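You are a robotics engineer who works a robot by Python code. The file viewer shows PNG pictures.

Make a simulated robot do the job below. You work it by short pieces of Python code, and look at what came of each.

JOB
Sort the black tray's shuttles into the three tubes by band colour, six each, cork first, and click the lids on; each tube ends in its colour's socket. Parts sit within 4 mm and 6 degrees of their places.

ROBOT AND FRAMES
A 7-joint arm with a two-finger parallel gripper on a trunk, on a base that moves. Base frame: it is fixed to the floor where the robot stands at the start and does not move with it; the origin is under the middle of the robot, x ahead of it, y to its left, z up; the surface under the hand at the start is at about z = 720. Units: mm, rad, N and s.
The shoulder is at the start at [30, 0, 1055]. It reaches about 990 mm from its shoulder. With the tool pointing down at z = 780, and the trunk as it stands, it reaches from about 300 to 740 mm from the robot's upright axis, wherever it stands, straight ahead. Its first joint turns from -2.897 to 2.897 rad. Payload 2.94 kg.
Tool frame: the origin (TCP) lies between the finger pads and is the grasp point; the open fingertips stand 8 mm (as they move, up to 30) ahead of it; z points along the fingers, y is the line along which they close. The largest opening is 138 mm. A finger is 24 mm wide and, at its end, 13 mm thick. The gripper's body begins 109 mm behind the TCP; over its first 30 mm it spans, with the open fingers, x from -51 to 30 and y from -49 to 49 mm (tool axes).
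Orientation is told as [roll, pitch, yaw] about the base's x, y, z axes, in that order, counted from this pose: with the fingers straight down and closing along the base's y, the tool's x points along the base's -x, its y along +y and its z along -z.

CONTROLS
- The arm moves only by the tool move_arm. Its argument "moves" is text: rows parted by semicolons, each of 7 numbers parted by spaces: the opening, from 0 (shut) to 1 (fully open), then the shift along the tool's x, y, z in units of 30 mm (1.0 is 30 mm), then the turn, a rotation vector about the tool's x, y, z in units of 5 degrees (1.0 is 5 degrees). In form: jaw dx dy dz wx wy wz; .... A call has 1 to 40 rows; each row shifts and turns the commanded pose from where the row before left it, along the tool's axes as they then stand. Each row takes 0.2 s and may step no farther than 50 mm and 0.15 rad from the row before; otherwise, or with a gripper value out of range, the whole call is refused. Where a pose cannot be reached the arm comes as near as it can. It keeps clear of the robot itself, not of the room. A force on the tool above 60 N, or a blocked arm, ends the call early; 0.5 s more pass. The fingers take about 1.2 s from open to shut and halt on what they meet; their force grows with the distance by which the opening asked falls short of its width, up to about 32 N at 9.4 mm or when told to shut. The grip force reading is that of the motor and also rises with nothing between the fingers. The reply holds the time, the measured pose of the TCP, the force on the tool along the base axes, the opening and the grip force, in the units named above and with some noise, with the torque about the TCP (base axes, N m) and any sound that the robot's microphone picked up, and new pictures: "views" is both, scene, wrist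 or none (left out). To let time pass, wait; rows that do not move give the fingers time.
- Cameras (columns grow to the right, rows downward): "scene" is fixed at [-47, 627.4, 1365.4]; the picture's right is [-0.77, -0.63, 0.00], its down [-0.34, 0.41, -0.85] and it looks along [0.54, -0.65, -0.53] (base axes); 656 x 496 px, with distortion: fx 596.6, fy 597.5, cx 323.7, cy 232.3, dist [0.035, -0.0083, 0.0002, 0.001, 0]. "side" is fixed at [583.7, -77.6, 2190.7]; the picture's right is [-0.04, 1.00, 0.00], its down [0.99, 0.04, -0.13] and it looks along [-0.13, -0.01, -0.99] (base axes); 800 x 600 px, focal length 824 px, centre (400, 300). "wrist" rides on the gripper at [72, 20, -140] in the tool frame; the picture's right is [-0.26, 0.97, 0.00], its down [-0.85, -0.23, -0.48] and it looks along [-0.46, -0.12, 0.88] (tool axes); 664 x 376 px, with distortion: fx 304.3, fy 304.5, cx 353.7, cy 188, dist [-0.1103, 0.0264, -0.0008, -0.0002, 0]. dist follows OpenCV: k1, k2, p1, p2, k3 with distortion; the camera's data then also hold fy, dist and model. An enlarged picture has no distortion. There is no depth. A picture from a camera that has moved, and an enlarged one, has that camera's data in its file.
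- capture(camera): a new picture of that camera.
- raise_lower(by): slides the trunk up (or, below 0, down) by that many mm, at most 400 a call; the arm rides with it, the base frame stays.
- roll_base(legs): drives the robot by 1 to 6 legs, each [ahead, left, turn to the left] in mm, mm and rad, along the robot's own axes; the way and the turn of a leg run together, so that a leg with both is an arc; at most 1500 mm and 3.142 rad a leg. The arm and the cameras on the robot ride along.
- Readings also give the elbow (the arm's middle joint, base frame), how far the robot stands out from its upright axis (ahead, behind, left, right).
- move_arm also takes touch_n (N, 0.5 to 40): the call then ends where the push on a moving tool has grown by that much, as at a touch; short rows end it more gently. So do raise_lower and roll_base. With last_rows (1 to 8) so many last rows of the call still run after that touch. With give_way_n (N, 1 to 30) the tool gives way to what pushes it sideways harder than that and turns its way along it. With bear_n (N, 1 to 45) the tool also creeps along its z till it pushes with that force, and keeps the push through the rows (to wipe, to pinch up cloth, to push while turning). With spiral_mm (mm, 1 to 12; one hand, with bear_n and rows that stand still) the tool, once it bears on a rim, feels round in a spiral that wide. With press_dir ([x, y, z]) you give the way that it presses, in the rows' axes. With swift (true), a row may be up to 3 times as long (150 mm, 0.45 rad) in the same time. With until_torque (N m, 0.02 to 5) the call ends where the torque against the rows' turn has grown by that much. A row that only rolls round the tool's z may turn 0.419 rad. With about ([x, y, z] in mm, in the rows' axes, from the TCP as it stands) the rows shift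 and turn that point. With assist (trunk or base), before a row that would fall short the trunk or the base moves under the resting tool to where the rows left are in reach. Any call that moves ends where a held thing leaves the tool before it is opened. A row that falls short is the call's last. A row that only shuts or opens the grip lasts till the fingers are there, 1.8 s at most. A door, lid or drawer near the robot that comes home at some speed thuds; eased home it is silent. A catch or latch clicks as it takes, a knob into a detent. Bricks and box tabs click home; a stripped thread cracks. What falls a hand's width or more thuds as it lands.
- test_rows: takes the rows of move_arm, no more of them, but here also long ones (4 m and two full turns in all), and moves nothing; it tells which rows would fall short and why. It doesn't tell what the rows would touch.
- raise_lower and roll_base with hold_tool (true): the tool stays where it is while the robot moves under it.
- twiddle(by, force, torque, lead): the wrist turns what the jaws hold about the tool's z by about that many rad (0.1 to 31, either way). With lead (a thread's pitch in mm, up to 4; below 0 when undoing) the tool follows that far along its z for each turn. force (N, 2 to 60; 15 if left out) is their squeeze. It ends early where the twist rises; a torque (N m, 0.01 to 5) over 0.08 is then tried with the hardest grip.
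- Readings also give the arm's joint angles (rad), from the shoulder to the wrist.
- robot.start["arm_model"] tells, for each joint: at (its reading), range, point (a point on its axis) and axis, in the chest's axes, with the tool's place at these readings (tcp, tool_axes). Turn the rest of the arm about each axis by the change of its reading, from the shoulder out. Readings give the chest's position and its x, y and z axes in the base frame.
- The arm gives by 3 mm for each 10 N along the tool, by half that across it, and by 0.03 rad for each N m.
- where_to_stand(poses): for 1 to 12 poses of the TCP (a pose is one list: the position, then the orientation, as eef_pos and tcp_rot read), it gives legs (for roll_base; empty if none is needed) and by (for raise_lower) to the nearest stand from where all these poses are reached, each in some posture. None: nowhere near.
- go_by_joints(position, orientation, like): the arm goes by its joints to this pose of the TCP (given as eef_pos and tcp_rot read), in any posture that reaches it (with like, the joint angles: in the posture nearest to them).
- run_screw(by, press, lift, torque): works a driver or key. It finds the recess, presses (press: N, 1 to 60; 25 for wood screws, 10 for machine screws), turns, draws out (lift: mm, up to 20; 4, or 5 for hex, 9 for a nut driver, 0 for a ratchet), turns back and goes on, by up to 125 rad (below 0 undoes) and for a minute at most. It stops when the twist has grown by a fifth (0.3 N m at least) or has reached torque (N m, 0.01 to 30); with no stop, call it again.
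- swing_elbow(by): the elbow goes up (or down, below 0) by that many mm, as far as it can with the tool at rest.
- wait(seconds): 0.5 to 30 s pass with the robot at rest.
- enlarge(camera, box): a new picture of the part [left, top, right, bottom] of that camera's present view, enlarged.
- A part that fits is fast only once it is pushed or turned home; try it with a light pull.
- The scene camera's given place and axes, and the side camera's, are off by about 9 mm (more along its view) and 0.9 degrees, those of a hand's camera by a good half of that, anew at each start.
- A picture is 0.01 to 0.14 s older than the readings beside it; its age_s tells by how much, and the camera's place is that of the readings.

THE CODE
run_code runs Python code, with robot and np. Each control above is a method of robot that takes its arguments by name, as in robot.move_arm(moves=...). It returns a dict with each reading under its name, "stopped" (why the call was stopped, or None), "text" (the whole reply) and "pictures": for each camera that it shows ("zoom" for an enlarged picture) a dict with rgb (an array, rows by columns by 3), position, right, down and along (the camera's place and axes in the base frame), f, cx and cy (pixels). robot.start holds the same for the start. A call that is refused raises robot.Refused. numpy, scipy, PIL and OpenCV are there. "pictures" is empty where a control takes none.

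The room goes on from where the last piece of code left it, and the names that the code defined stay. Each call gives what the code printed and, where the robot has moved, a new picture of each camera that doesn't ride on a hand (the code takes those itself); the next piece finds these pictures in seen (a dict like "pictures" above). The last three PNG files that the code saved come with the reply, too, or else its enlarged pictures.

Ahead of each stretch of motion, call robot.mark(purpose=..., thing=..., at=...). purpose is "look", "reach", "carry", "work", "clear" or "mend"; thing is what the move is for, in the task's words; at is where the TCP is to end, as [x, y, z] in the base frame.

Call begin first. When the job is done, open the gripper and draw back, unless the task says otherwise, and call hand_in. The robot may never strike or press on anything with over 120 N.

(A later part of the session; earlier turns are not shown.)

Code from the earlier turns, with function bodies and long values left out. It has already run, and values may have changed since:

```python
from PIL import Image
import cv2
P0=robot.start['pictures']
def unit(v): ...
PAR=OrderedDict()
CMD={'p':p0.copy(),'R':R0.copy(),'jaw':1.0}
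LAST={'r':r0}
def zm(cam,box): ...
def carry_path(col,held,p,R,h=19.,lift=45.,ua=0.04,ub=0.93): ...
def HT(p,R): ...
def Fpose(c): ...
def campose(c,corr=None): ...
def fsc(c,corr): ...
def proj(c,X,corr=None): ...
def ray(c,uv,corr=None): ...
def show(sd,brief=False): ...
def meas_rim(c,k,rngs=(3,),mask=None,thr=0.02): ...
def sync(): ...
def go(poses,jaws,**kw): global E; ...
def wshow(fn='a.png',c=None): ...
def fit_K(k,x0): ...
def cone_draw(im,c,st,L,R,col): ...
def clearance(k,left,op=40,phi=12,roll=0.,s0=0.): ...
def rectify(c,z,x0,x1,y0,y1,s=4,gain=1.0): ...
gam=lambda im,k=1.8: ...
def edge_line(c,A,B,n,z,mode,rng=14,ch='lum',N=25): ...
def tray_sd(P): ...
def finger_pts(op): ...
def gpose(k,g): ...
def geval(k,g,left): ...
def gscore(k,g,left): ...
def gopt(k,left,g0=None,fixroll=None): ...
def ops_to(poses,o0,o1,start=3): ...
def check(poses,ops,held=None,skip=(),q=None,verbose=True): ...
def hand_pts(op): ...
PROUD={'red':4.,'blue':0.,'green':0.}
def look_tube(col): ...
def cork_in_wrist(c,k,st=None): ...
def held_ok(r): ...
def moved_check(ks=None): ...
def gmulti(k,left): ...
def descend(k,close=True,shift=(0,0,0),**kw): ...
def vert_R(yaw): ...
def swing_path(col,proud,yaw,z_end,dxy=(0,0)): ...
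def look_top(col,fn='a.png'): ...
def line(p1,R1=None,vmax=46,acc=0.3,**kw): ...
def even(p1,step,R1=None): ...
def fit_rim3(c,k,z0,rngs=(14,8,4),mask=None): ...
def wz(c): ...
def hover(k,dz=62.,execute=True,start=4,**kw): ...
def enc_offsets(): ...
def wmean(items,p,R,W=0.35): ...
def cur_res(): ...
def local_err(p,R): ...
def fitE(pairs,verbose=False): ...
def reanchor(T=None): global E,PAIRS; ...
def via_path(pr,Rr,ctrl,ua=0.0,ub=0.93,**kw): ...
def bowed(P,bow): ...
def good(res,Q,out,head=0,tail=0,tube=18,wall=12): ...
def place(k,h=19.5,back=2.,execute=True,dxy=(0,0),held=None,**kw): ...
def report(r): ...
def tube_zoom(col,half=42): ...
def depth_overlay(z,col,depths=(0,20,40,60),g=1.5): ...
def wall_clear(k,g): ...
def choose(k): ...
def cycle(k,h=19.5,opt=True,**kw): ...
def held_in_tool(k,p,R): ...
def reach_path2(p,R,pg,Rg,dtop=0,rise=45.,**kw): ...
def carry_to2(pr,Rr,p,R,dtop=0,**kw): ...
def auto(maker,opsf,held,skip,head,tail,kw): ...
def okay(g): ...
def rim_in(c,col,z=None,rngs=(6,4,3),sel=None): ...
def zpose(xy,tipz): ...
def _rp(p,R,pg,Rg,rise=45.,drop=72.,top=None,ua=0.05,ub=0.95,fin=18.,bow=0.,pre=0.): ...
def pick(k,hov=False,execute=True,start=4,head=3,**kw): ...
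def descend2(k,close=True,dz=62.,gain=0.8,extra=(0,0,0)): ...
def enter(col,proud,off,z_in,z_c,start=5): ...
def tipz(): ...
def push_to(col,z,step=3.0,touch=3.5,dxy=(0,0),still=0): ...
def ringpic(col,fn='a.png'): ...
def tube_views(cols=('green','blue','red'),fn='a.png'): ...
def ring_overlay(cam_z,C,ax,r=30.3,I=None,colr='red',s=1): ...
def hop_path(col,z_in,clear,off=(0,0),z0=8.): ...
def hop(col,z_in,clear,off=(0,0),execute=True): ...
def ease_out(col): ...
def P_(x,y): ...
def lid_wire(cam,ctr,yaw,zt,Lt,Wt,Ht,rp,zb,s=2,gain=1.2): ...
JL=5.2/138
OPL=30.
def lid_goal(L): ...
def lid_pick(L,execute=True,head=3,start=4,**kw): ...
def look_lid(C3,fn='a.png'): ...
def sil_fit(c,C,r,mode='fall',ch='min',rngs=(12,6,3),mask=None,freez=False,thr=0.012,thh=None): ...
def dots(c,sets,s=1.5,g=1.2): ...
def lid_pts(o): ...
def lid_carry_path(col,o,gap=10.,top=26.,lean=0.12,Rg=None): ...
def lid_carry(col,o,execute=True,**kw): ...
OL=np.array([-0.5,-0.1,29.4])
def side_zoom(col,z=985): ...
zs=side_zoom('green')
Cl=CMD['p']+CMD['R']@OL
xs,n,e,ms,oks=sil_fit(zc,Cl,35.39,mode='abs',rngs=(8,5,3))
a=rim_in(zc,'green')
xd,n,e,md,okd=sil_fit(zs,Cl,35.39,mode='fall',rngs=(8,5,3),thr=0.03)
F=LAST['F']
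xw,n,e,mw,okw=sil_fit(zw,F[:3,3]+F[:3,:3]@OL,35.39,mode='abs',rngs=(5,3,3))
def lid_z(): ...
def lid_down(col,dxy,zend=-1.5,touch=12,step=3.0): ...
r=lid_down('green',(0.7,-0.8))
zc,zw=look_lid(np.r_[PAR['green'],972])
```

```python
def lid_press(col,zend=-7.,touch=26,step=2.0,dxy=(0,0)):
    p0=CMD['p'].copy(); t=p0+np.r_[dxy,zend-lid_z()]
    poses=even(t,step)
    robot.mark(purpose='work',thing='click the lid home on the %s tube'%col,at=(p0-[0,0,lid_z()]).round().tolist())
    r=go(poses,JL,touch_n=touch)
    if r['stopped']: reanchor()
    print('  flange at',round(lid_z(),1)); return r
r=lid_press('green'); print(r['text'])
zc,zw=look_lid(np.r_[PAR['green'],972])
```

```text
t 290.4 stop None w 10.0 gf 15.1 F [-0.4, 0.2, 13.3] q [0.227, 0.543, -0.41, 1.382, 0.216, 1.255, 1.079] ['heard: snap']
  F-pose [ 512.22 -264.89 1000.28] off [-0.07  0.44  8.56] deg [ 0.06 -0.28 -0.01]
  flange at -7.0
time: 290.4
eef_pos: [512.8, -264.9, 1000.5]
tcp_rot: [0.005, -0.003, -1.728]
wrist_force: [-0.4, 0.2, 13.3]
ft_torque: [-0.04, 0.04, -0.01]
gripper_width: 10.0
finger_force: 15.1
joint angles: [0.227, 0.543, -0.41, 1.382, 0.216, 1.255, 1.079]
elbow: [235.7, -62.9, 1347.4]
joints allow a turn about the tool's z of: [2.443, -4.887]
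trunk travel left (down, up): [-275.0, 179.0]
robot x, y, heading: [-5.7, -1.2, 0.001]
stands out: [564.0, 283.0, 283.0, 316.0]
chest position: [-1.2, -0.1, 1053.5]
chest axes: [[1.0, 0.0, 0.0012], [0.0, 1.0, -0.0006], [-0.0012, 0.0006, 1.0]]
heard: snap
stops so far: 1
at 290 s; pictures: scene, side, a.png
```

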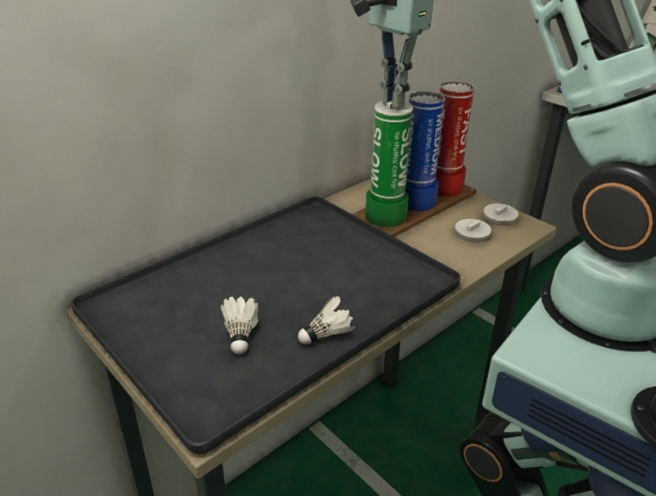

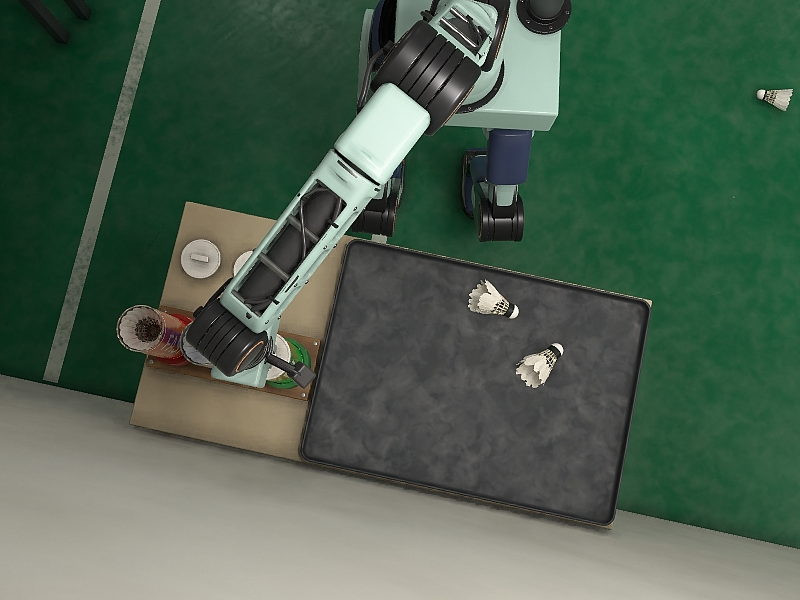

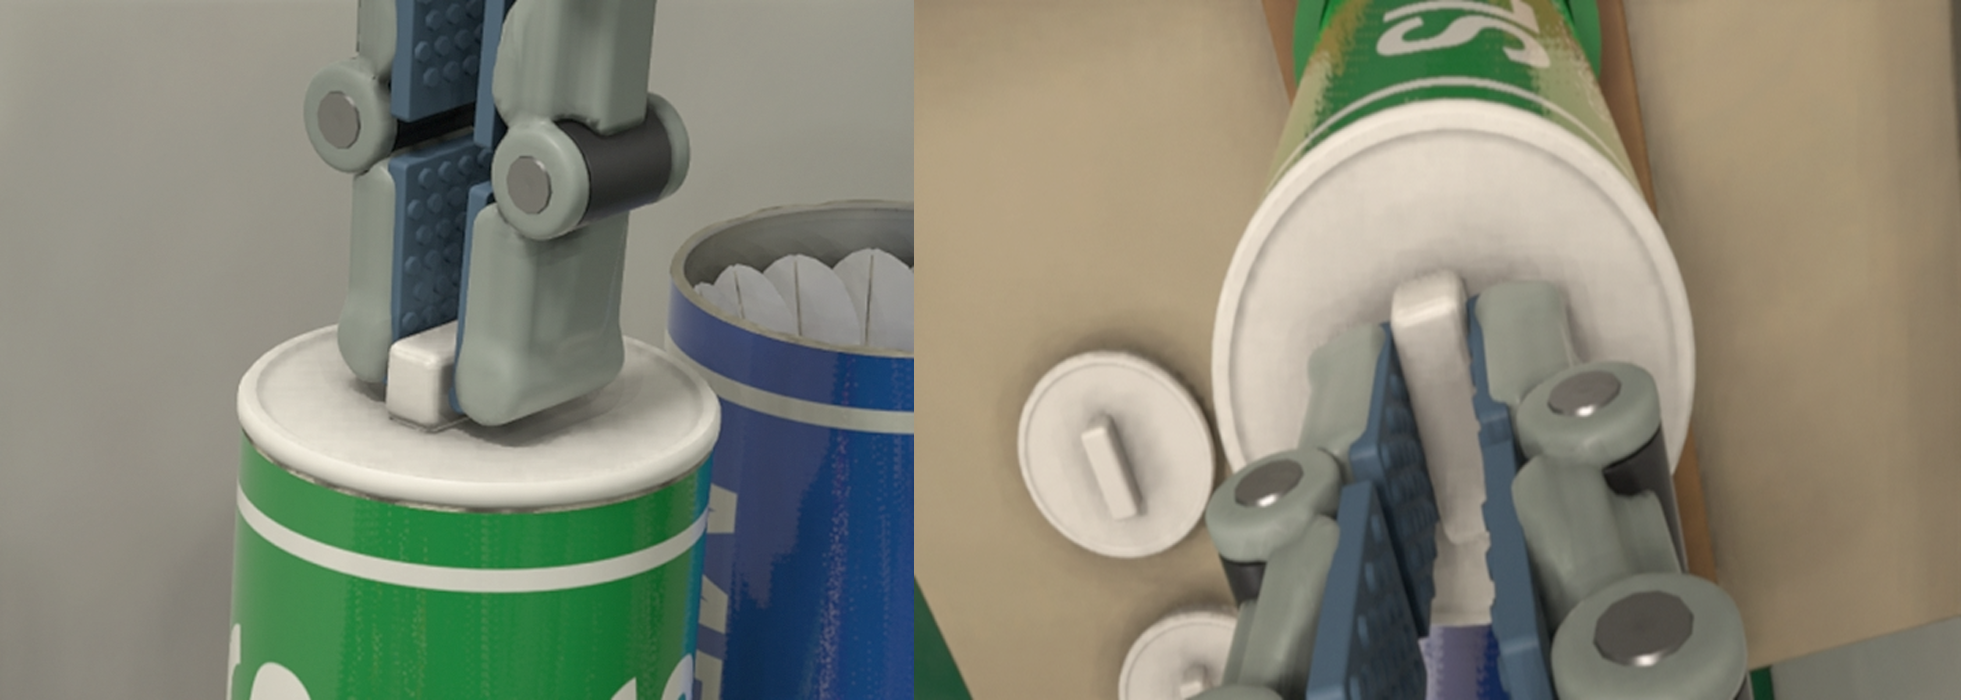

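```python
def lid_pull(col,dxy=(0,0),zup=5.5):
    p0=CMD['p'].copy(); t=p0+np.r_[dxy,zup-lid_z()]
    robot.mark(purpose='work',thing='try the %s tube\'s lid with a light pull'%col,at=t.round().tolist())
    poses=even(t,4.5); r=go(poses+[poses[-1]]*2,JL,touch_n=30) if False else go(poses+[poses[-1]]*2,JL); return r
zc0=zc
PAIRS=[]
r=lid_pull('green',(0.6,1.0))
zc,zw=look_lid(np.r_[PAR['green'],972])
def vshift(a,b,box):
    x0,y0,x1,y1=box; A=a['rgb'].astype(np.float32); B=b['rgb'].astype(np.float32)
    m=cv2.matchTemplate(B[max(y0-60,0):y1+40,x0-30:x1+30],A[y0:y1,x0:x1],cv2.TM_CCOEFF_NORMED); iy,ix=np.unravel_index(m.argmax(),m.shape); return ix-30,iy-(y0-max(y0-60,0)),round(float(m.max()),2)
print('lid px',vshift(zc0,zc,(190,300,260,345)),'tube px',vshift(zc0,zc,(170,385,500,450)))
```

```text
t 291.4 stop None w 10.0 gf 15.5 F [0.25, -0.14, -1.0] q [0.225, 0.541, -0.41, 1.372, 0.215, 1.274, 1.082] []
  F-pose [ 512.01 -263.94 1004.91] off [-0.89  0.39  0.69] deg [ 0.31  0.19 -0.07]
lid px (np.int64(-5), np.int64(-19), 0.99) tube px (np.int64(-3), np.int64(-17), 0.99)
at 291 s; pictures: scene, side, a.png
```

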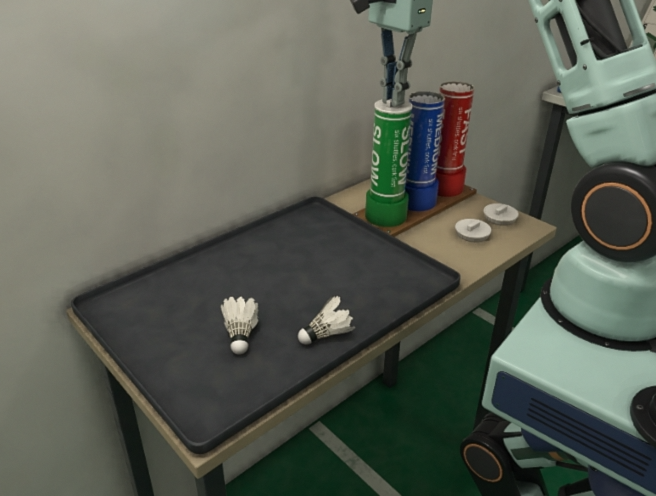

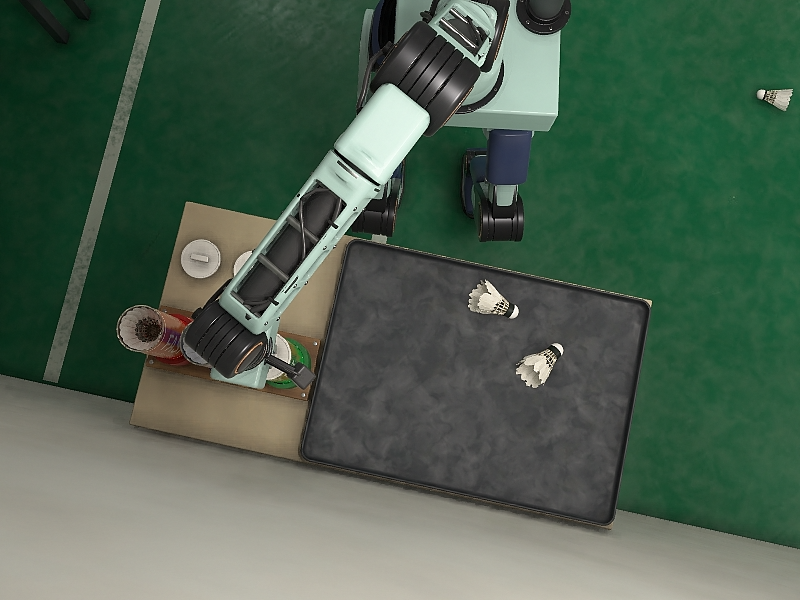

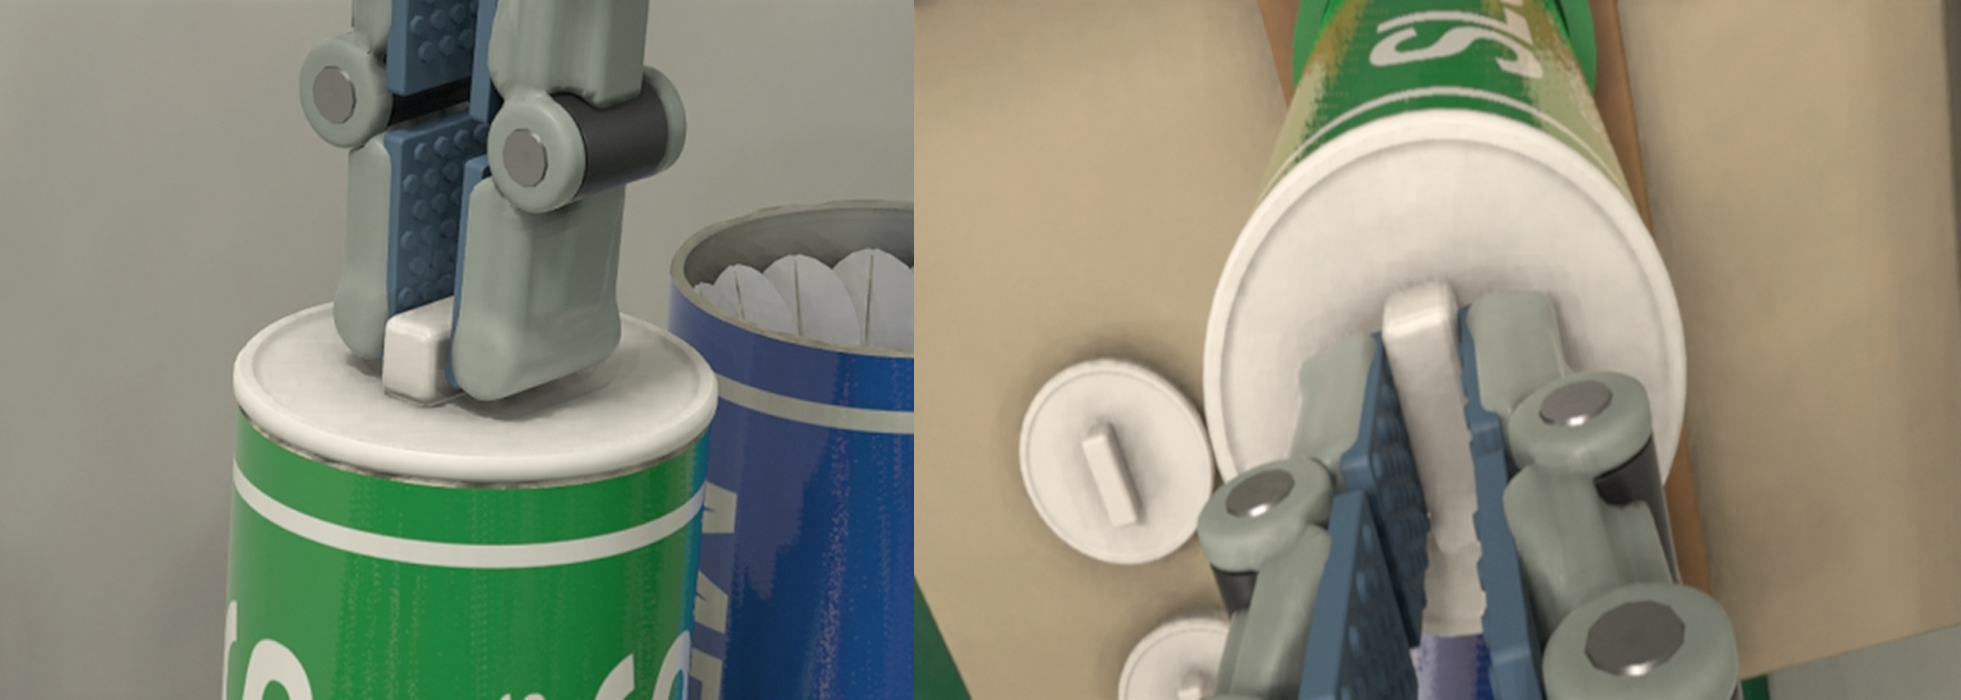

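```python
def lid_release(col,zrest=0.8):
    p0=CMD['p'].copy(); t=p0+[0,0,zrest-lid_z()]
    robot.mark(purpose='clear',thing='%s tube, set back in its socket'%col,at=t.round().tolist())
    poses=even(t,3.0); return go(poses+[poses[-1]]*2,[JL]*(len(poses)+1)+[OPL/138])
r=lid_release('green'); PROUD['green']=13.
zc,zw=look_lid(np.r_[PAR['green'],972]); print('lid px',vshift(zc0,zc,(190,300,260,345)),'tube px',vshift(zc0,zc,(170,385,500,450)))
ps=lid_pick('L2',execute=False,pre=10.,rise=30.,head=3,start=0,drop=50.,fin=14.)
```

```text
t 292.7 stop None w 30.2 gf 0.3 F [0.16, -0.38, 0.58] q [0.225, 0.545, -0.41, 1.379, 0.216, 1.264, 1.08] []
  F-pose [ 512.36 -262.96  999.45] off [ 0.38  1.01 -0.07] deg [ 0.08 -0.    0.06]
lid px (np.int64(-3), np.int64(0), 0.99) tube px (np.int64(-2), np.int64(1), 1.0)
L2 target [ 348.56 -334.5   764.7 ] local err [-0.2  -0.42  0.17]
  plan {'bow': 0, 'dtop': 20} n 15 {'j2': 0.34, 'tube': 22.1, 'wall': 109.0, 'j6': 0.55, 'ik': 0.0, 'sh': 99.0, 'hs': 99.0}
  every row is in reach
n 15 {'tube': (-5.2, 0), 'wall': (109.0, 0), 'sh': (99.0, 0), 'floor': (10.4, 14), 'held_sh': (99.0, 0), 'tray': (58.9, 14)} ikerr 0.0 min j6 0.55 end [ 0.81  0.66 -0.    1.93  0.    0.55  0.91]
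[ 512. -263. 1005.] 30 -5 [ 0.49  0.51 -0.01  1.38  0.01  1.26  1.22]
[ 510. -264. 1020.] 30 5 [ 0.5   0.5  -0.01  1.35  0.01  1.29  1.22]
[ 494. -271. 1037.] 30 21 [ 0.52  0.46 -0.01  1.37  0.01  1.32  1.19]
[ 461. -285. 1037.] 30 30 [ 0.57  0.4  -0.02  1.46  0.01  1.29  1.14]
[ 426. -301. 1017.] 30 22 [ 0.64  0.35 -0.01  1.58  0.01  1.21  1.07]
[ 398. -313.  987.] 30 34 [ 0.69  0.34 -0.02  1.68  0.01  1.11  1.02]
[ 377. -322.  950.] 30 43 [ 0.74  0.36 -0.02  1.78  0.01  1.01  0.97]
[ 362. -328.  909.] 30 57 [ 0.77  0.4  -0.02  1.85  0.01  0.9   0.94]
[ 353. -332.  869.] 30 61 [ 0.79  0.46 -0.02  1.89  0.01  0.79  0.92]
[ 349. -334.  836.] 30 62 [ 0.8   0.52 -0.01  1.92  0.01  0.71  0.91]
[ 349. -334.  811.] 30 61 [ 0.8   0.56 -0.01  1.92  0.01  0.65  0.91]
[ 349. -334.  796.] 30 56 [ 0.8   0.6  -0.01  1.93  0.01  0.62  0.91]
[ 349. -334.  783.] 30 53 [ 0.8   0.62 -0.01  1.93  0.01  0.59  0.91]
[ 349. -334.  770.] 30 52 [ 0.81  0.65 -0.    1.93  0.01  0.56  0.91]
[ 349. -334.  765.] 30 52 [ 0.81  0.66 -0.    1.93  0.    0.55  0.91]
at 293 s; pictures: scene, side, a.png
```

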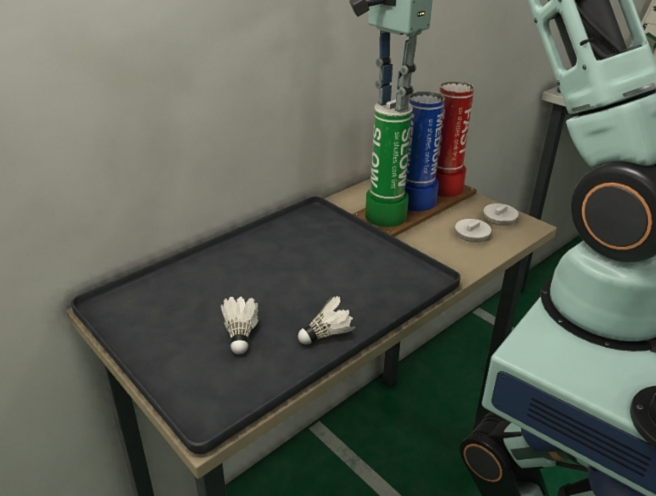

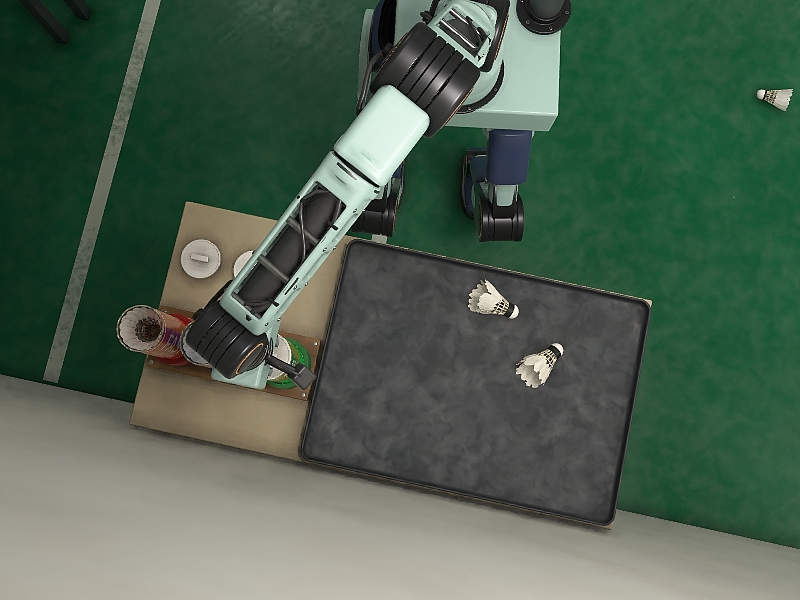

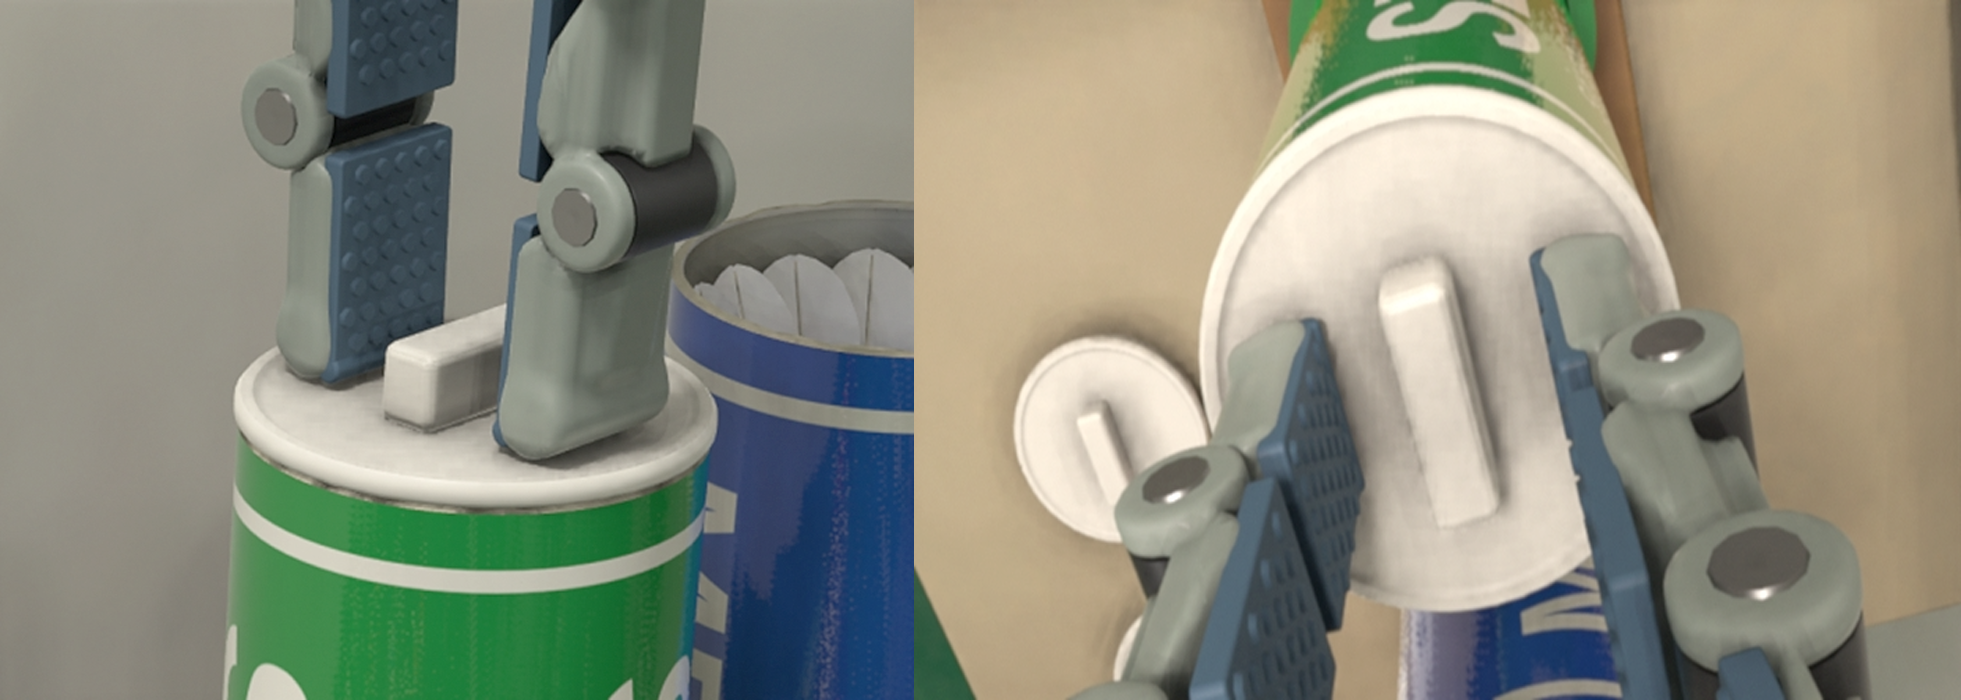

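```python
r=lid_pick('L2',pre=14.,rise=30.,head=3,start=0,drop=50.,fin=14.)
zc,zw=look_lid(np.r_[PAR['L2'],738])
def lid_offset(zw):
    F=LAST['F']; xw,n,e,mw,okw=sil_fit(zw,F[:3,3]+F[:3,:3]@np.array([0,0,29.4]),35.39,freez=True); o=F[:3,:3].T@(xw-F[:3,3]); print('lid in tool',o,n,round(e,2)); return o
o=lid_offset(zw)
TV=tube_views(fn='b.png')
```

```text
L2 target [ 348.56 -334.5   764.7 ] local err [-0.2  -0.42  0.17]
  plan {'bow': 0, 'dtop': 20} n 15 {'j2': 0.34, 'tube': 25.6, 'wall': 109.0, 'j6': 0.55, 'ik': 0.0, 'sh': 99.0, 'hs': 99.0}
  every row is in reach
n 15 {'tube': (-5.2, 0), 'wall': (109.0, 0), 'sh': (99.0, 0), 'floor': (10.4, 14), 'held_sh': (99.0, 0), 'tray': (58.9, 14)} ikerr 0.0 min j6 0.55 end [ 0.81  0.66 -0.    1.93  0.01  0.55  0.91]
t 296.8 stop None w 9.7 gf 14.4 F [0.04, -0.05, -0.02] q [0.531, 0.691, -0.34, 1.927, 0.389, 0.588, 0.604] []
  F-pose [ 349.61 -333.11  765.36] off [0.86 0.96 0.83] deg [-0.04  0.02  0.09]
  to target [1.06 1.38 0.66]
lid in tool [-2.29 -0.13 30.17] 76 0.48
green side [ 0.07 -0.44] 24 0.59 scene [-0.76  1.73] 14 0.47
blue side [0.09 0.45] 28 0.51 scene [0.11 0.4 ] 32 0.49
red side [-0.15  0.2 ] 28 0.59 scene [0.74 0.4 ] 30 0.31
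at 297 s; pictures: scene, side, a.png, b.png
```

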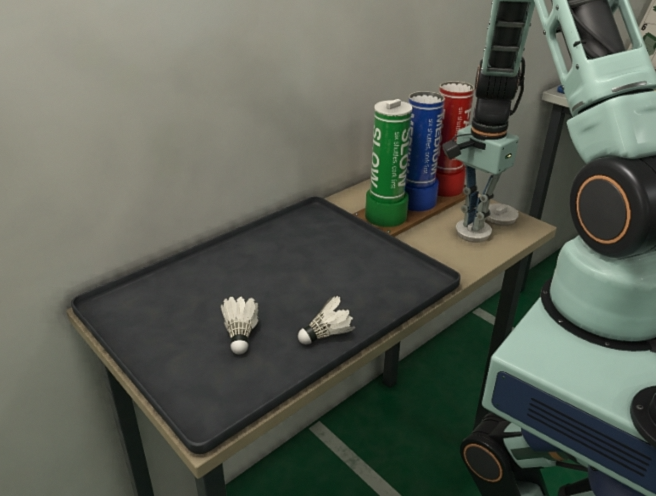

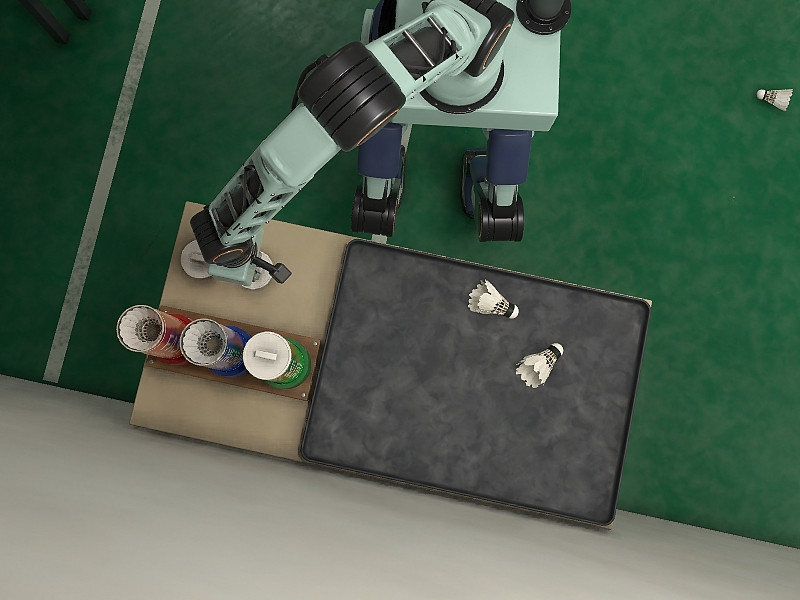

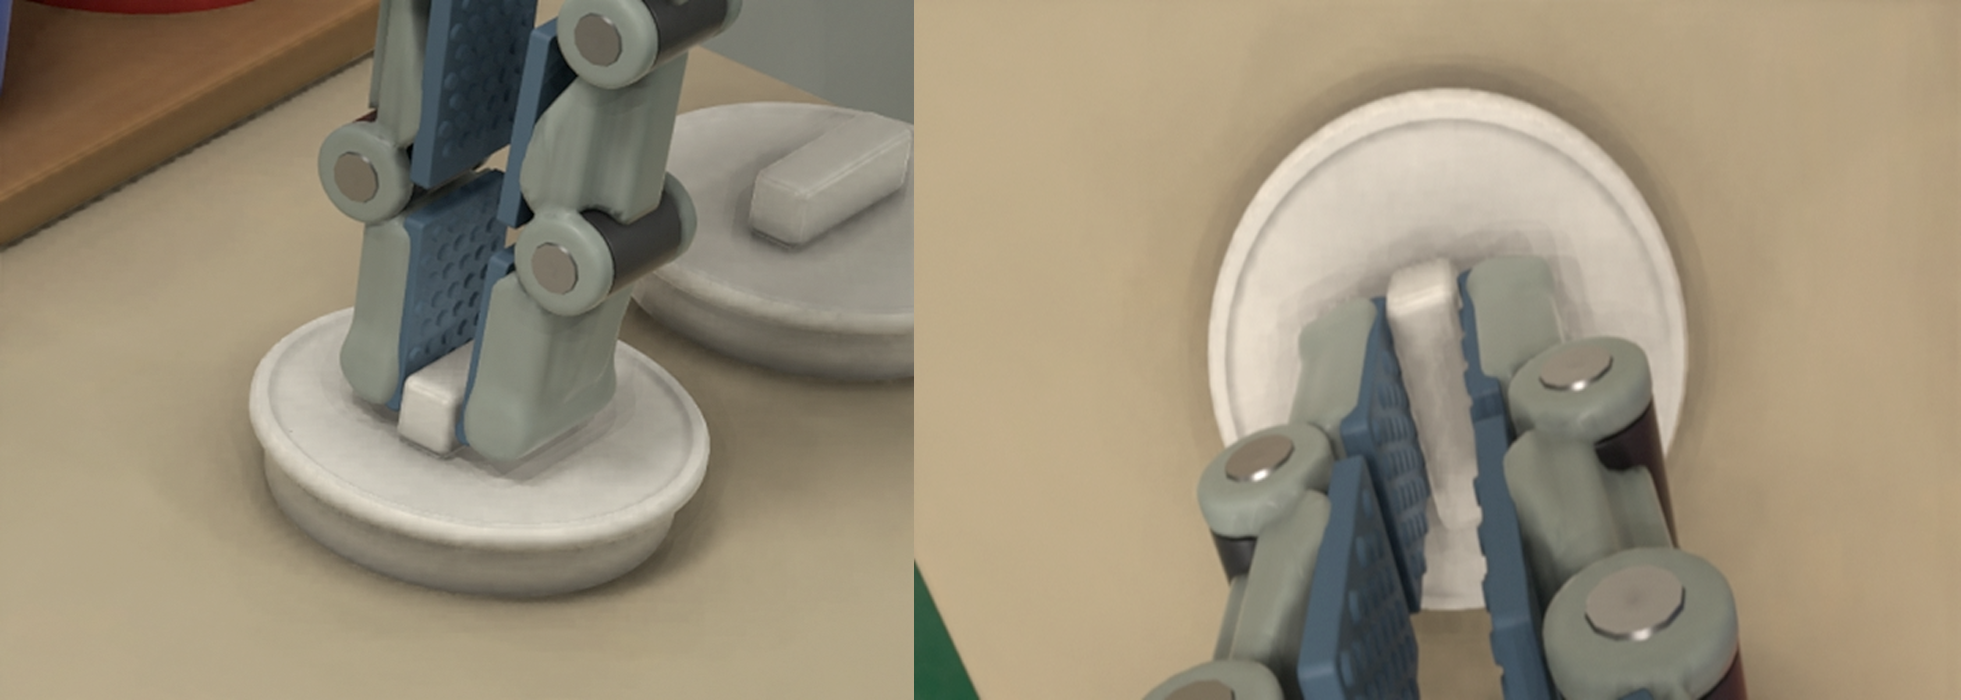

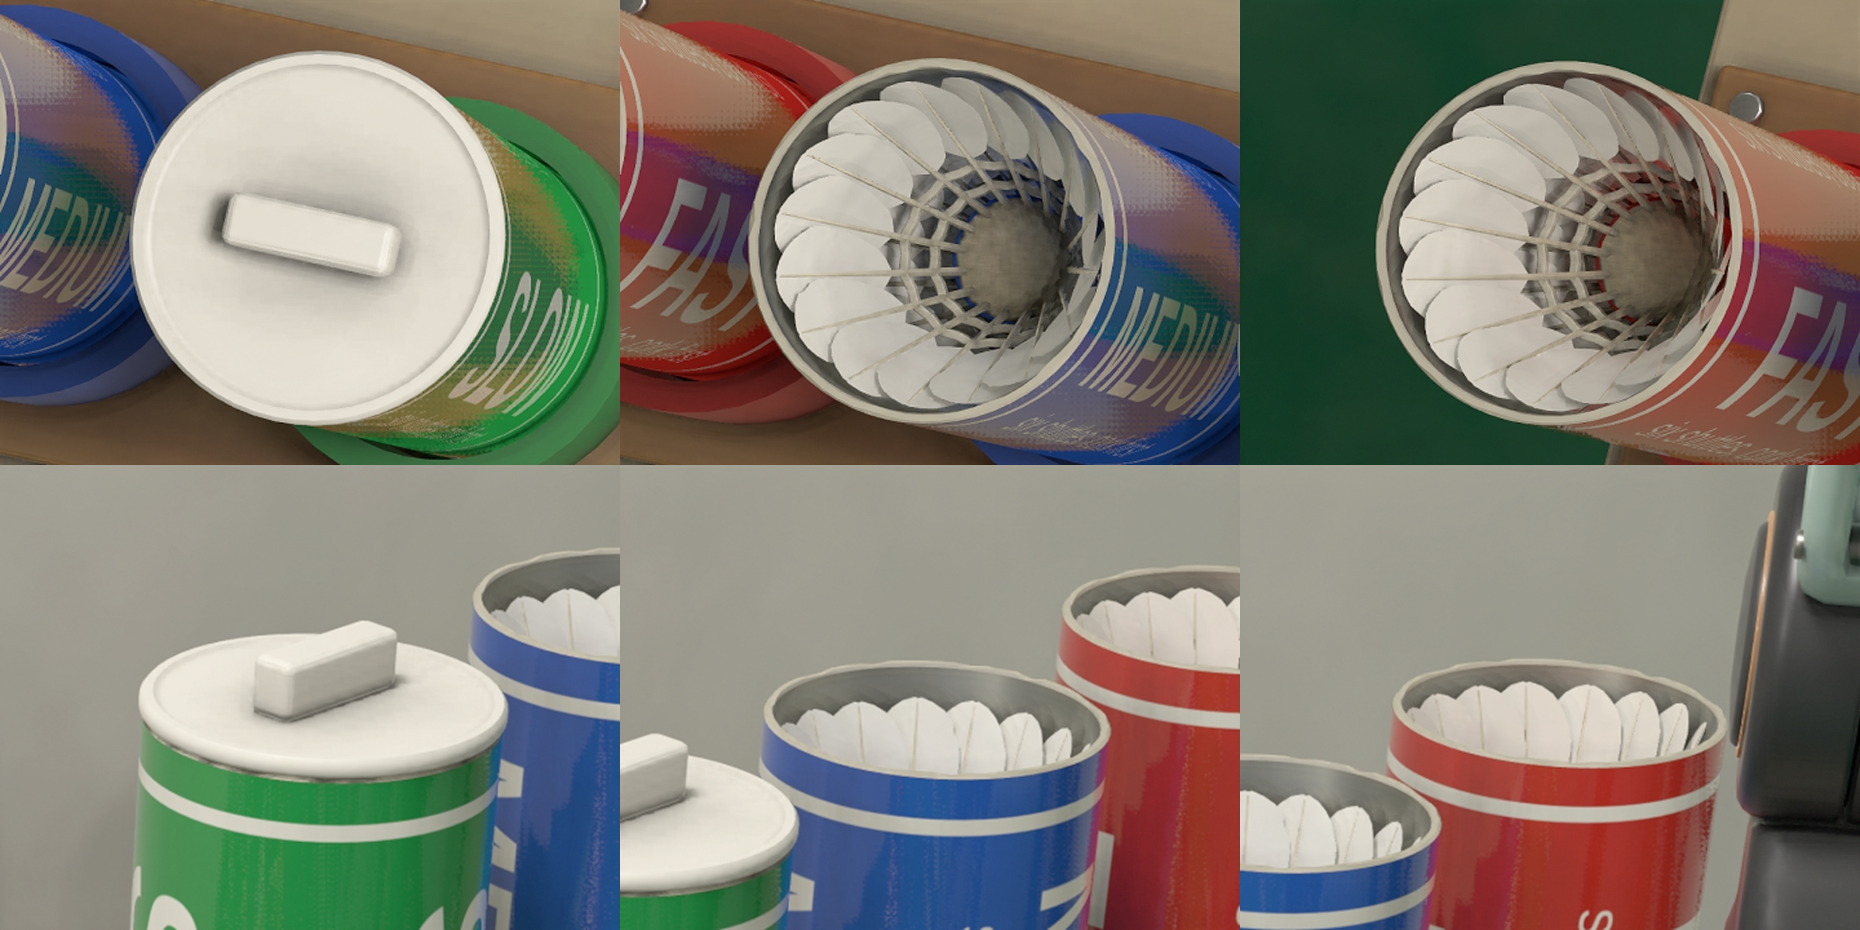

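```python
OL=np.array([-2.25,-0.1,30.1])
RIM={'blue':PAR['blue']+np.array([0.1,0.42]),'red':PAR['red']+np.array([-0.05,0.2])}
r=lid_carry('blue',OL,top=22.,lean=0.16)
def lid_measure(col):
    zc,zw=look_lid(np.r_[PAR[col],982]); zs=side_zoom(col); B=np.r_[RIM[col],967.5]
    Cl=CMD['p']+CMD['R']@OL; print('lid by chain',Cl-B)
    xs,n,e,ms,oks=sil_fit(zc,Cl,35.39,mode='abs',rngs=(8,5,3)); v=unit(np.r_[PAR[col]-np.array([-47,627.4]),0]); lat=np.array([-v[1],v[0]])
    print('scene lid',xs-B,n,round(e,2),'lateral',((xs-B)[:2]@lat).round(2),'dir',lat)
    xd,n,e,md,okd=sil_fit(zs,Cl,35.39,mode='fall',rngs=(10,5,3),thr=0.03); print('side lid',xd-B,n,round(e,2),'lateral',((xd-B)[:2]@lat).round(2))
    F=LAST['F']; xw,n,e,mw,okw=sil_fit(zw,F[:3,3]+F[:3,:3]@OL,35.39,mode='abs',rngs=(5,3,3)); print('wrist lid',xw-B,n,round(e,2),F[:3,:3].T@(xw-F[:3,3]))
    Image.fromarray(np.hstack([dots(zs,[(md[okd],'red')],s=1.0),cv2.resize(dots(zc,[(ms[oks],'red')],s=1.2),(784,600))])).save('b.png'); return zc,zw,zs
zc,zw,zs=lid_measure('blue')
```

```text
n 14 {'tube': (25.0, 13), 'wall': (109.5, 13), 'sh': (99.0, 4), 'floor': (13.0, 0), 'held_sh': (99.0, 0), 'tray': (69.1, 0)} ikerr 0.0 min j6 0.56 end [ 0.66  0.62  0.01  1.16 -0.    1.37  1.08]
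every row is in reach
lid clearance [71. 71. 70. 70. 73. 68. 60. 47. 33. 28. 35. 26. 14. 10.] j2 0.35
t 300.1 stop None w 9.7 gf 14.6 F [0.4, -0.2, 0.6] q [0.398, 0.653, -0.44, 1.152, 0.264, 1.393, 0.923] []
  F-pose [ 495.84 -354.23 1019.89] off [-0.55  1.21  0.69] deg [-0.05  0.11 -0.07]
lid by chain [-0.7   0.   21.72]
scene lid [-0.78  0.74 21.72] 69 0.64 lateral -0.32 dir [0.88 0.48]
side lid [-1.    2.01 21.72] 50 0.37 lateral 0.09
wrist lid [-1.03  0.83 22.3 ] 70 0.51 [-2.29 -0.05 30.1 ]
at 300 s; pictures: scene, side, a.png, b.png
```

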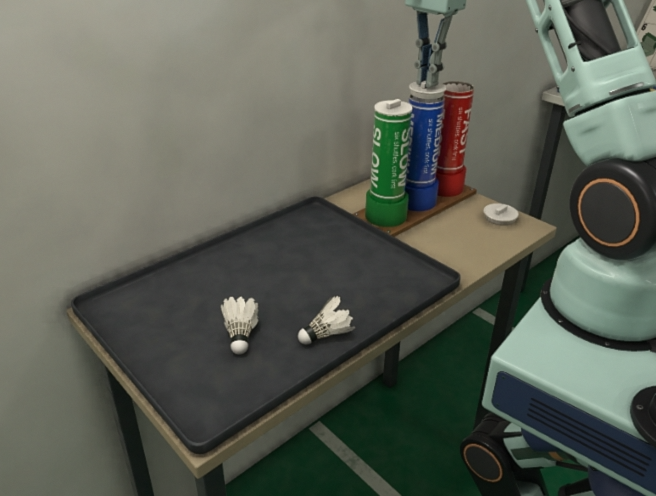

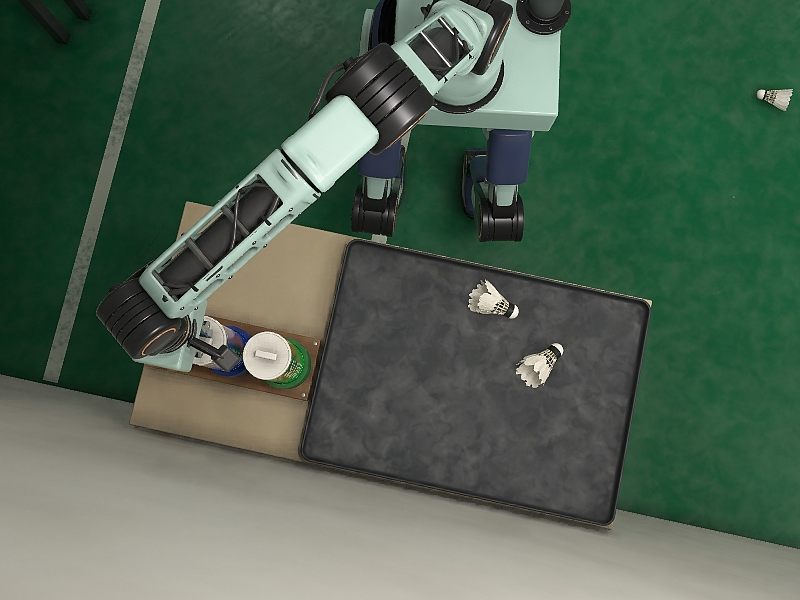

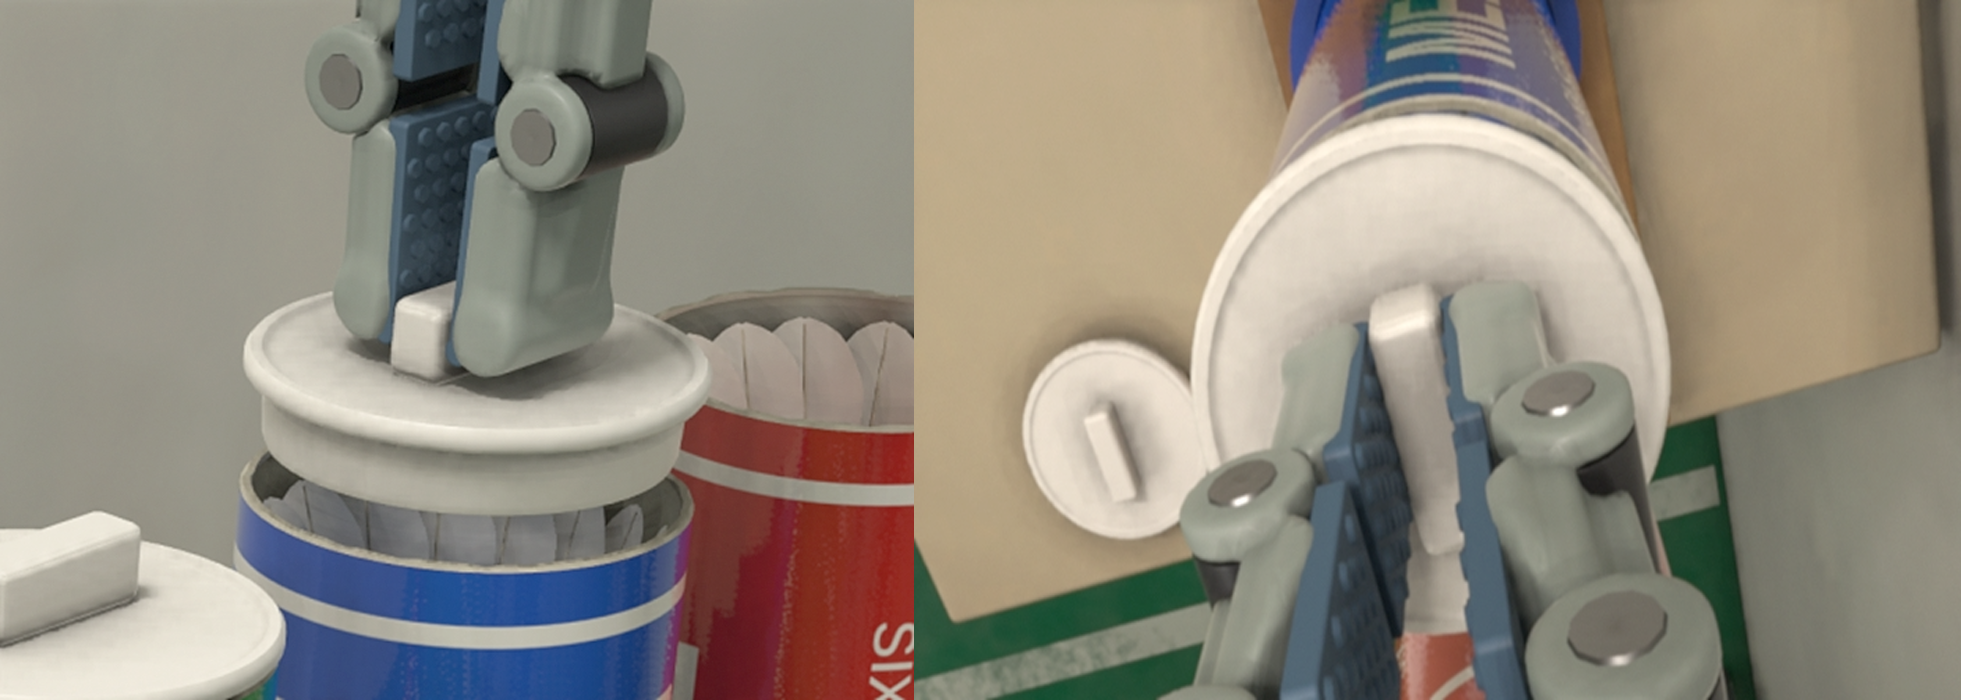

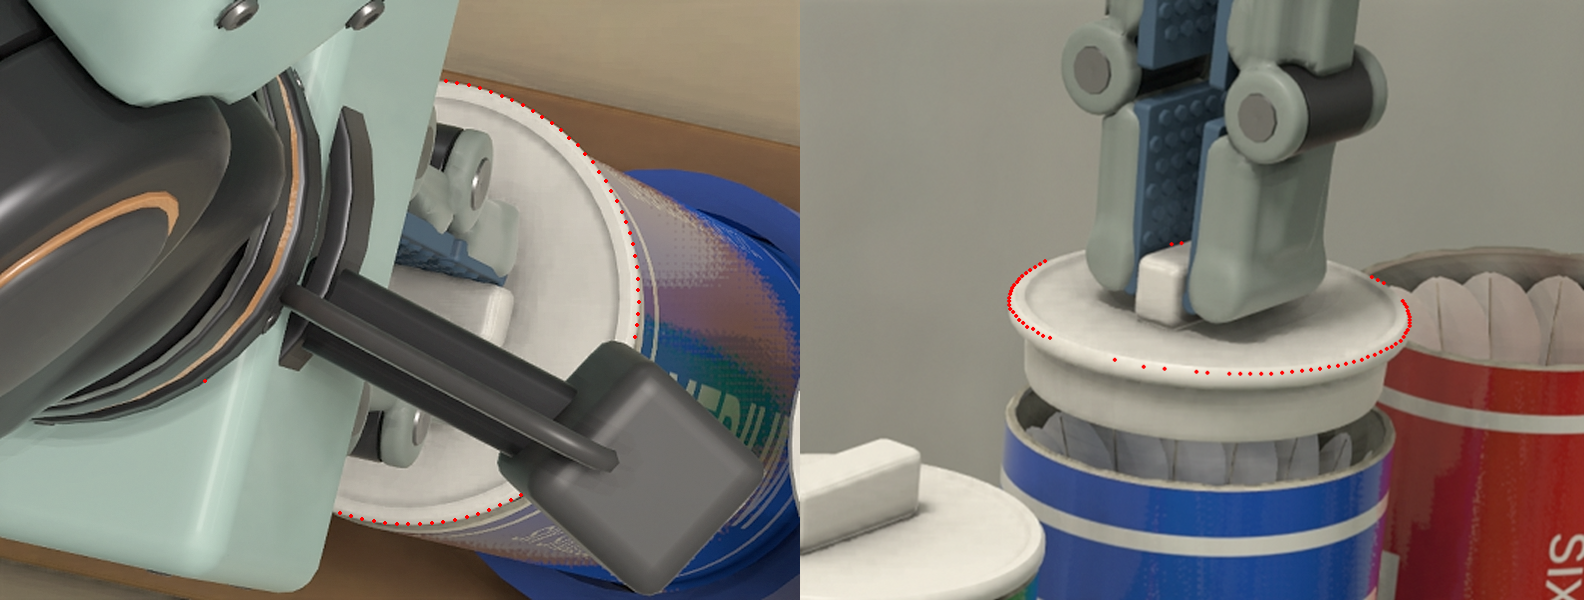

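```python
r=lid_down('blue',(1.0,-1.2),zend=5.5,touch=5,step=3.6)
if r['stopped'] is None and r['wrist_force'][2]<3:
    r=lid_press('blue',zend=-7.5,step=2.2); print(r['text'].split('chest axes')[1])
zc,zw=look_lid(np.r_[PAR['blue'],972]); zc0=zc
```

```text
t 301.5 stop None w 9.7 gf 14.7 F [0.5, 0.4, 3.5] q [0.4, 0.665, -0.436, 1.168, 0.269, 1.365, 0.92] []
  F-pose [ 497.73 -356.24 1006.24] off [0.57 0.08 1.31] deg [-0.03  0.01 -0.  ]
  flange at 5.5
at 302 s; pictures: scene, side, a.png
```

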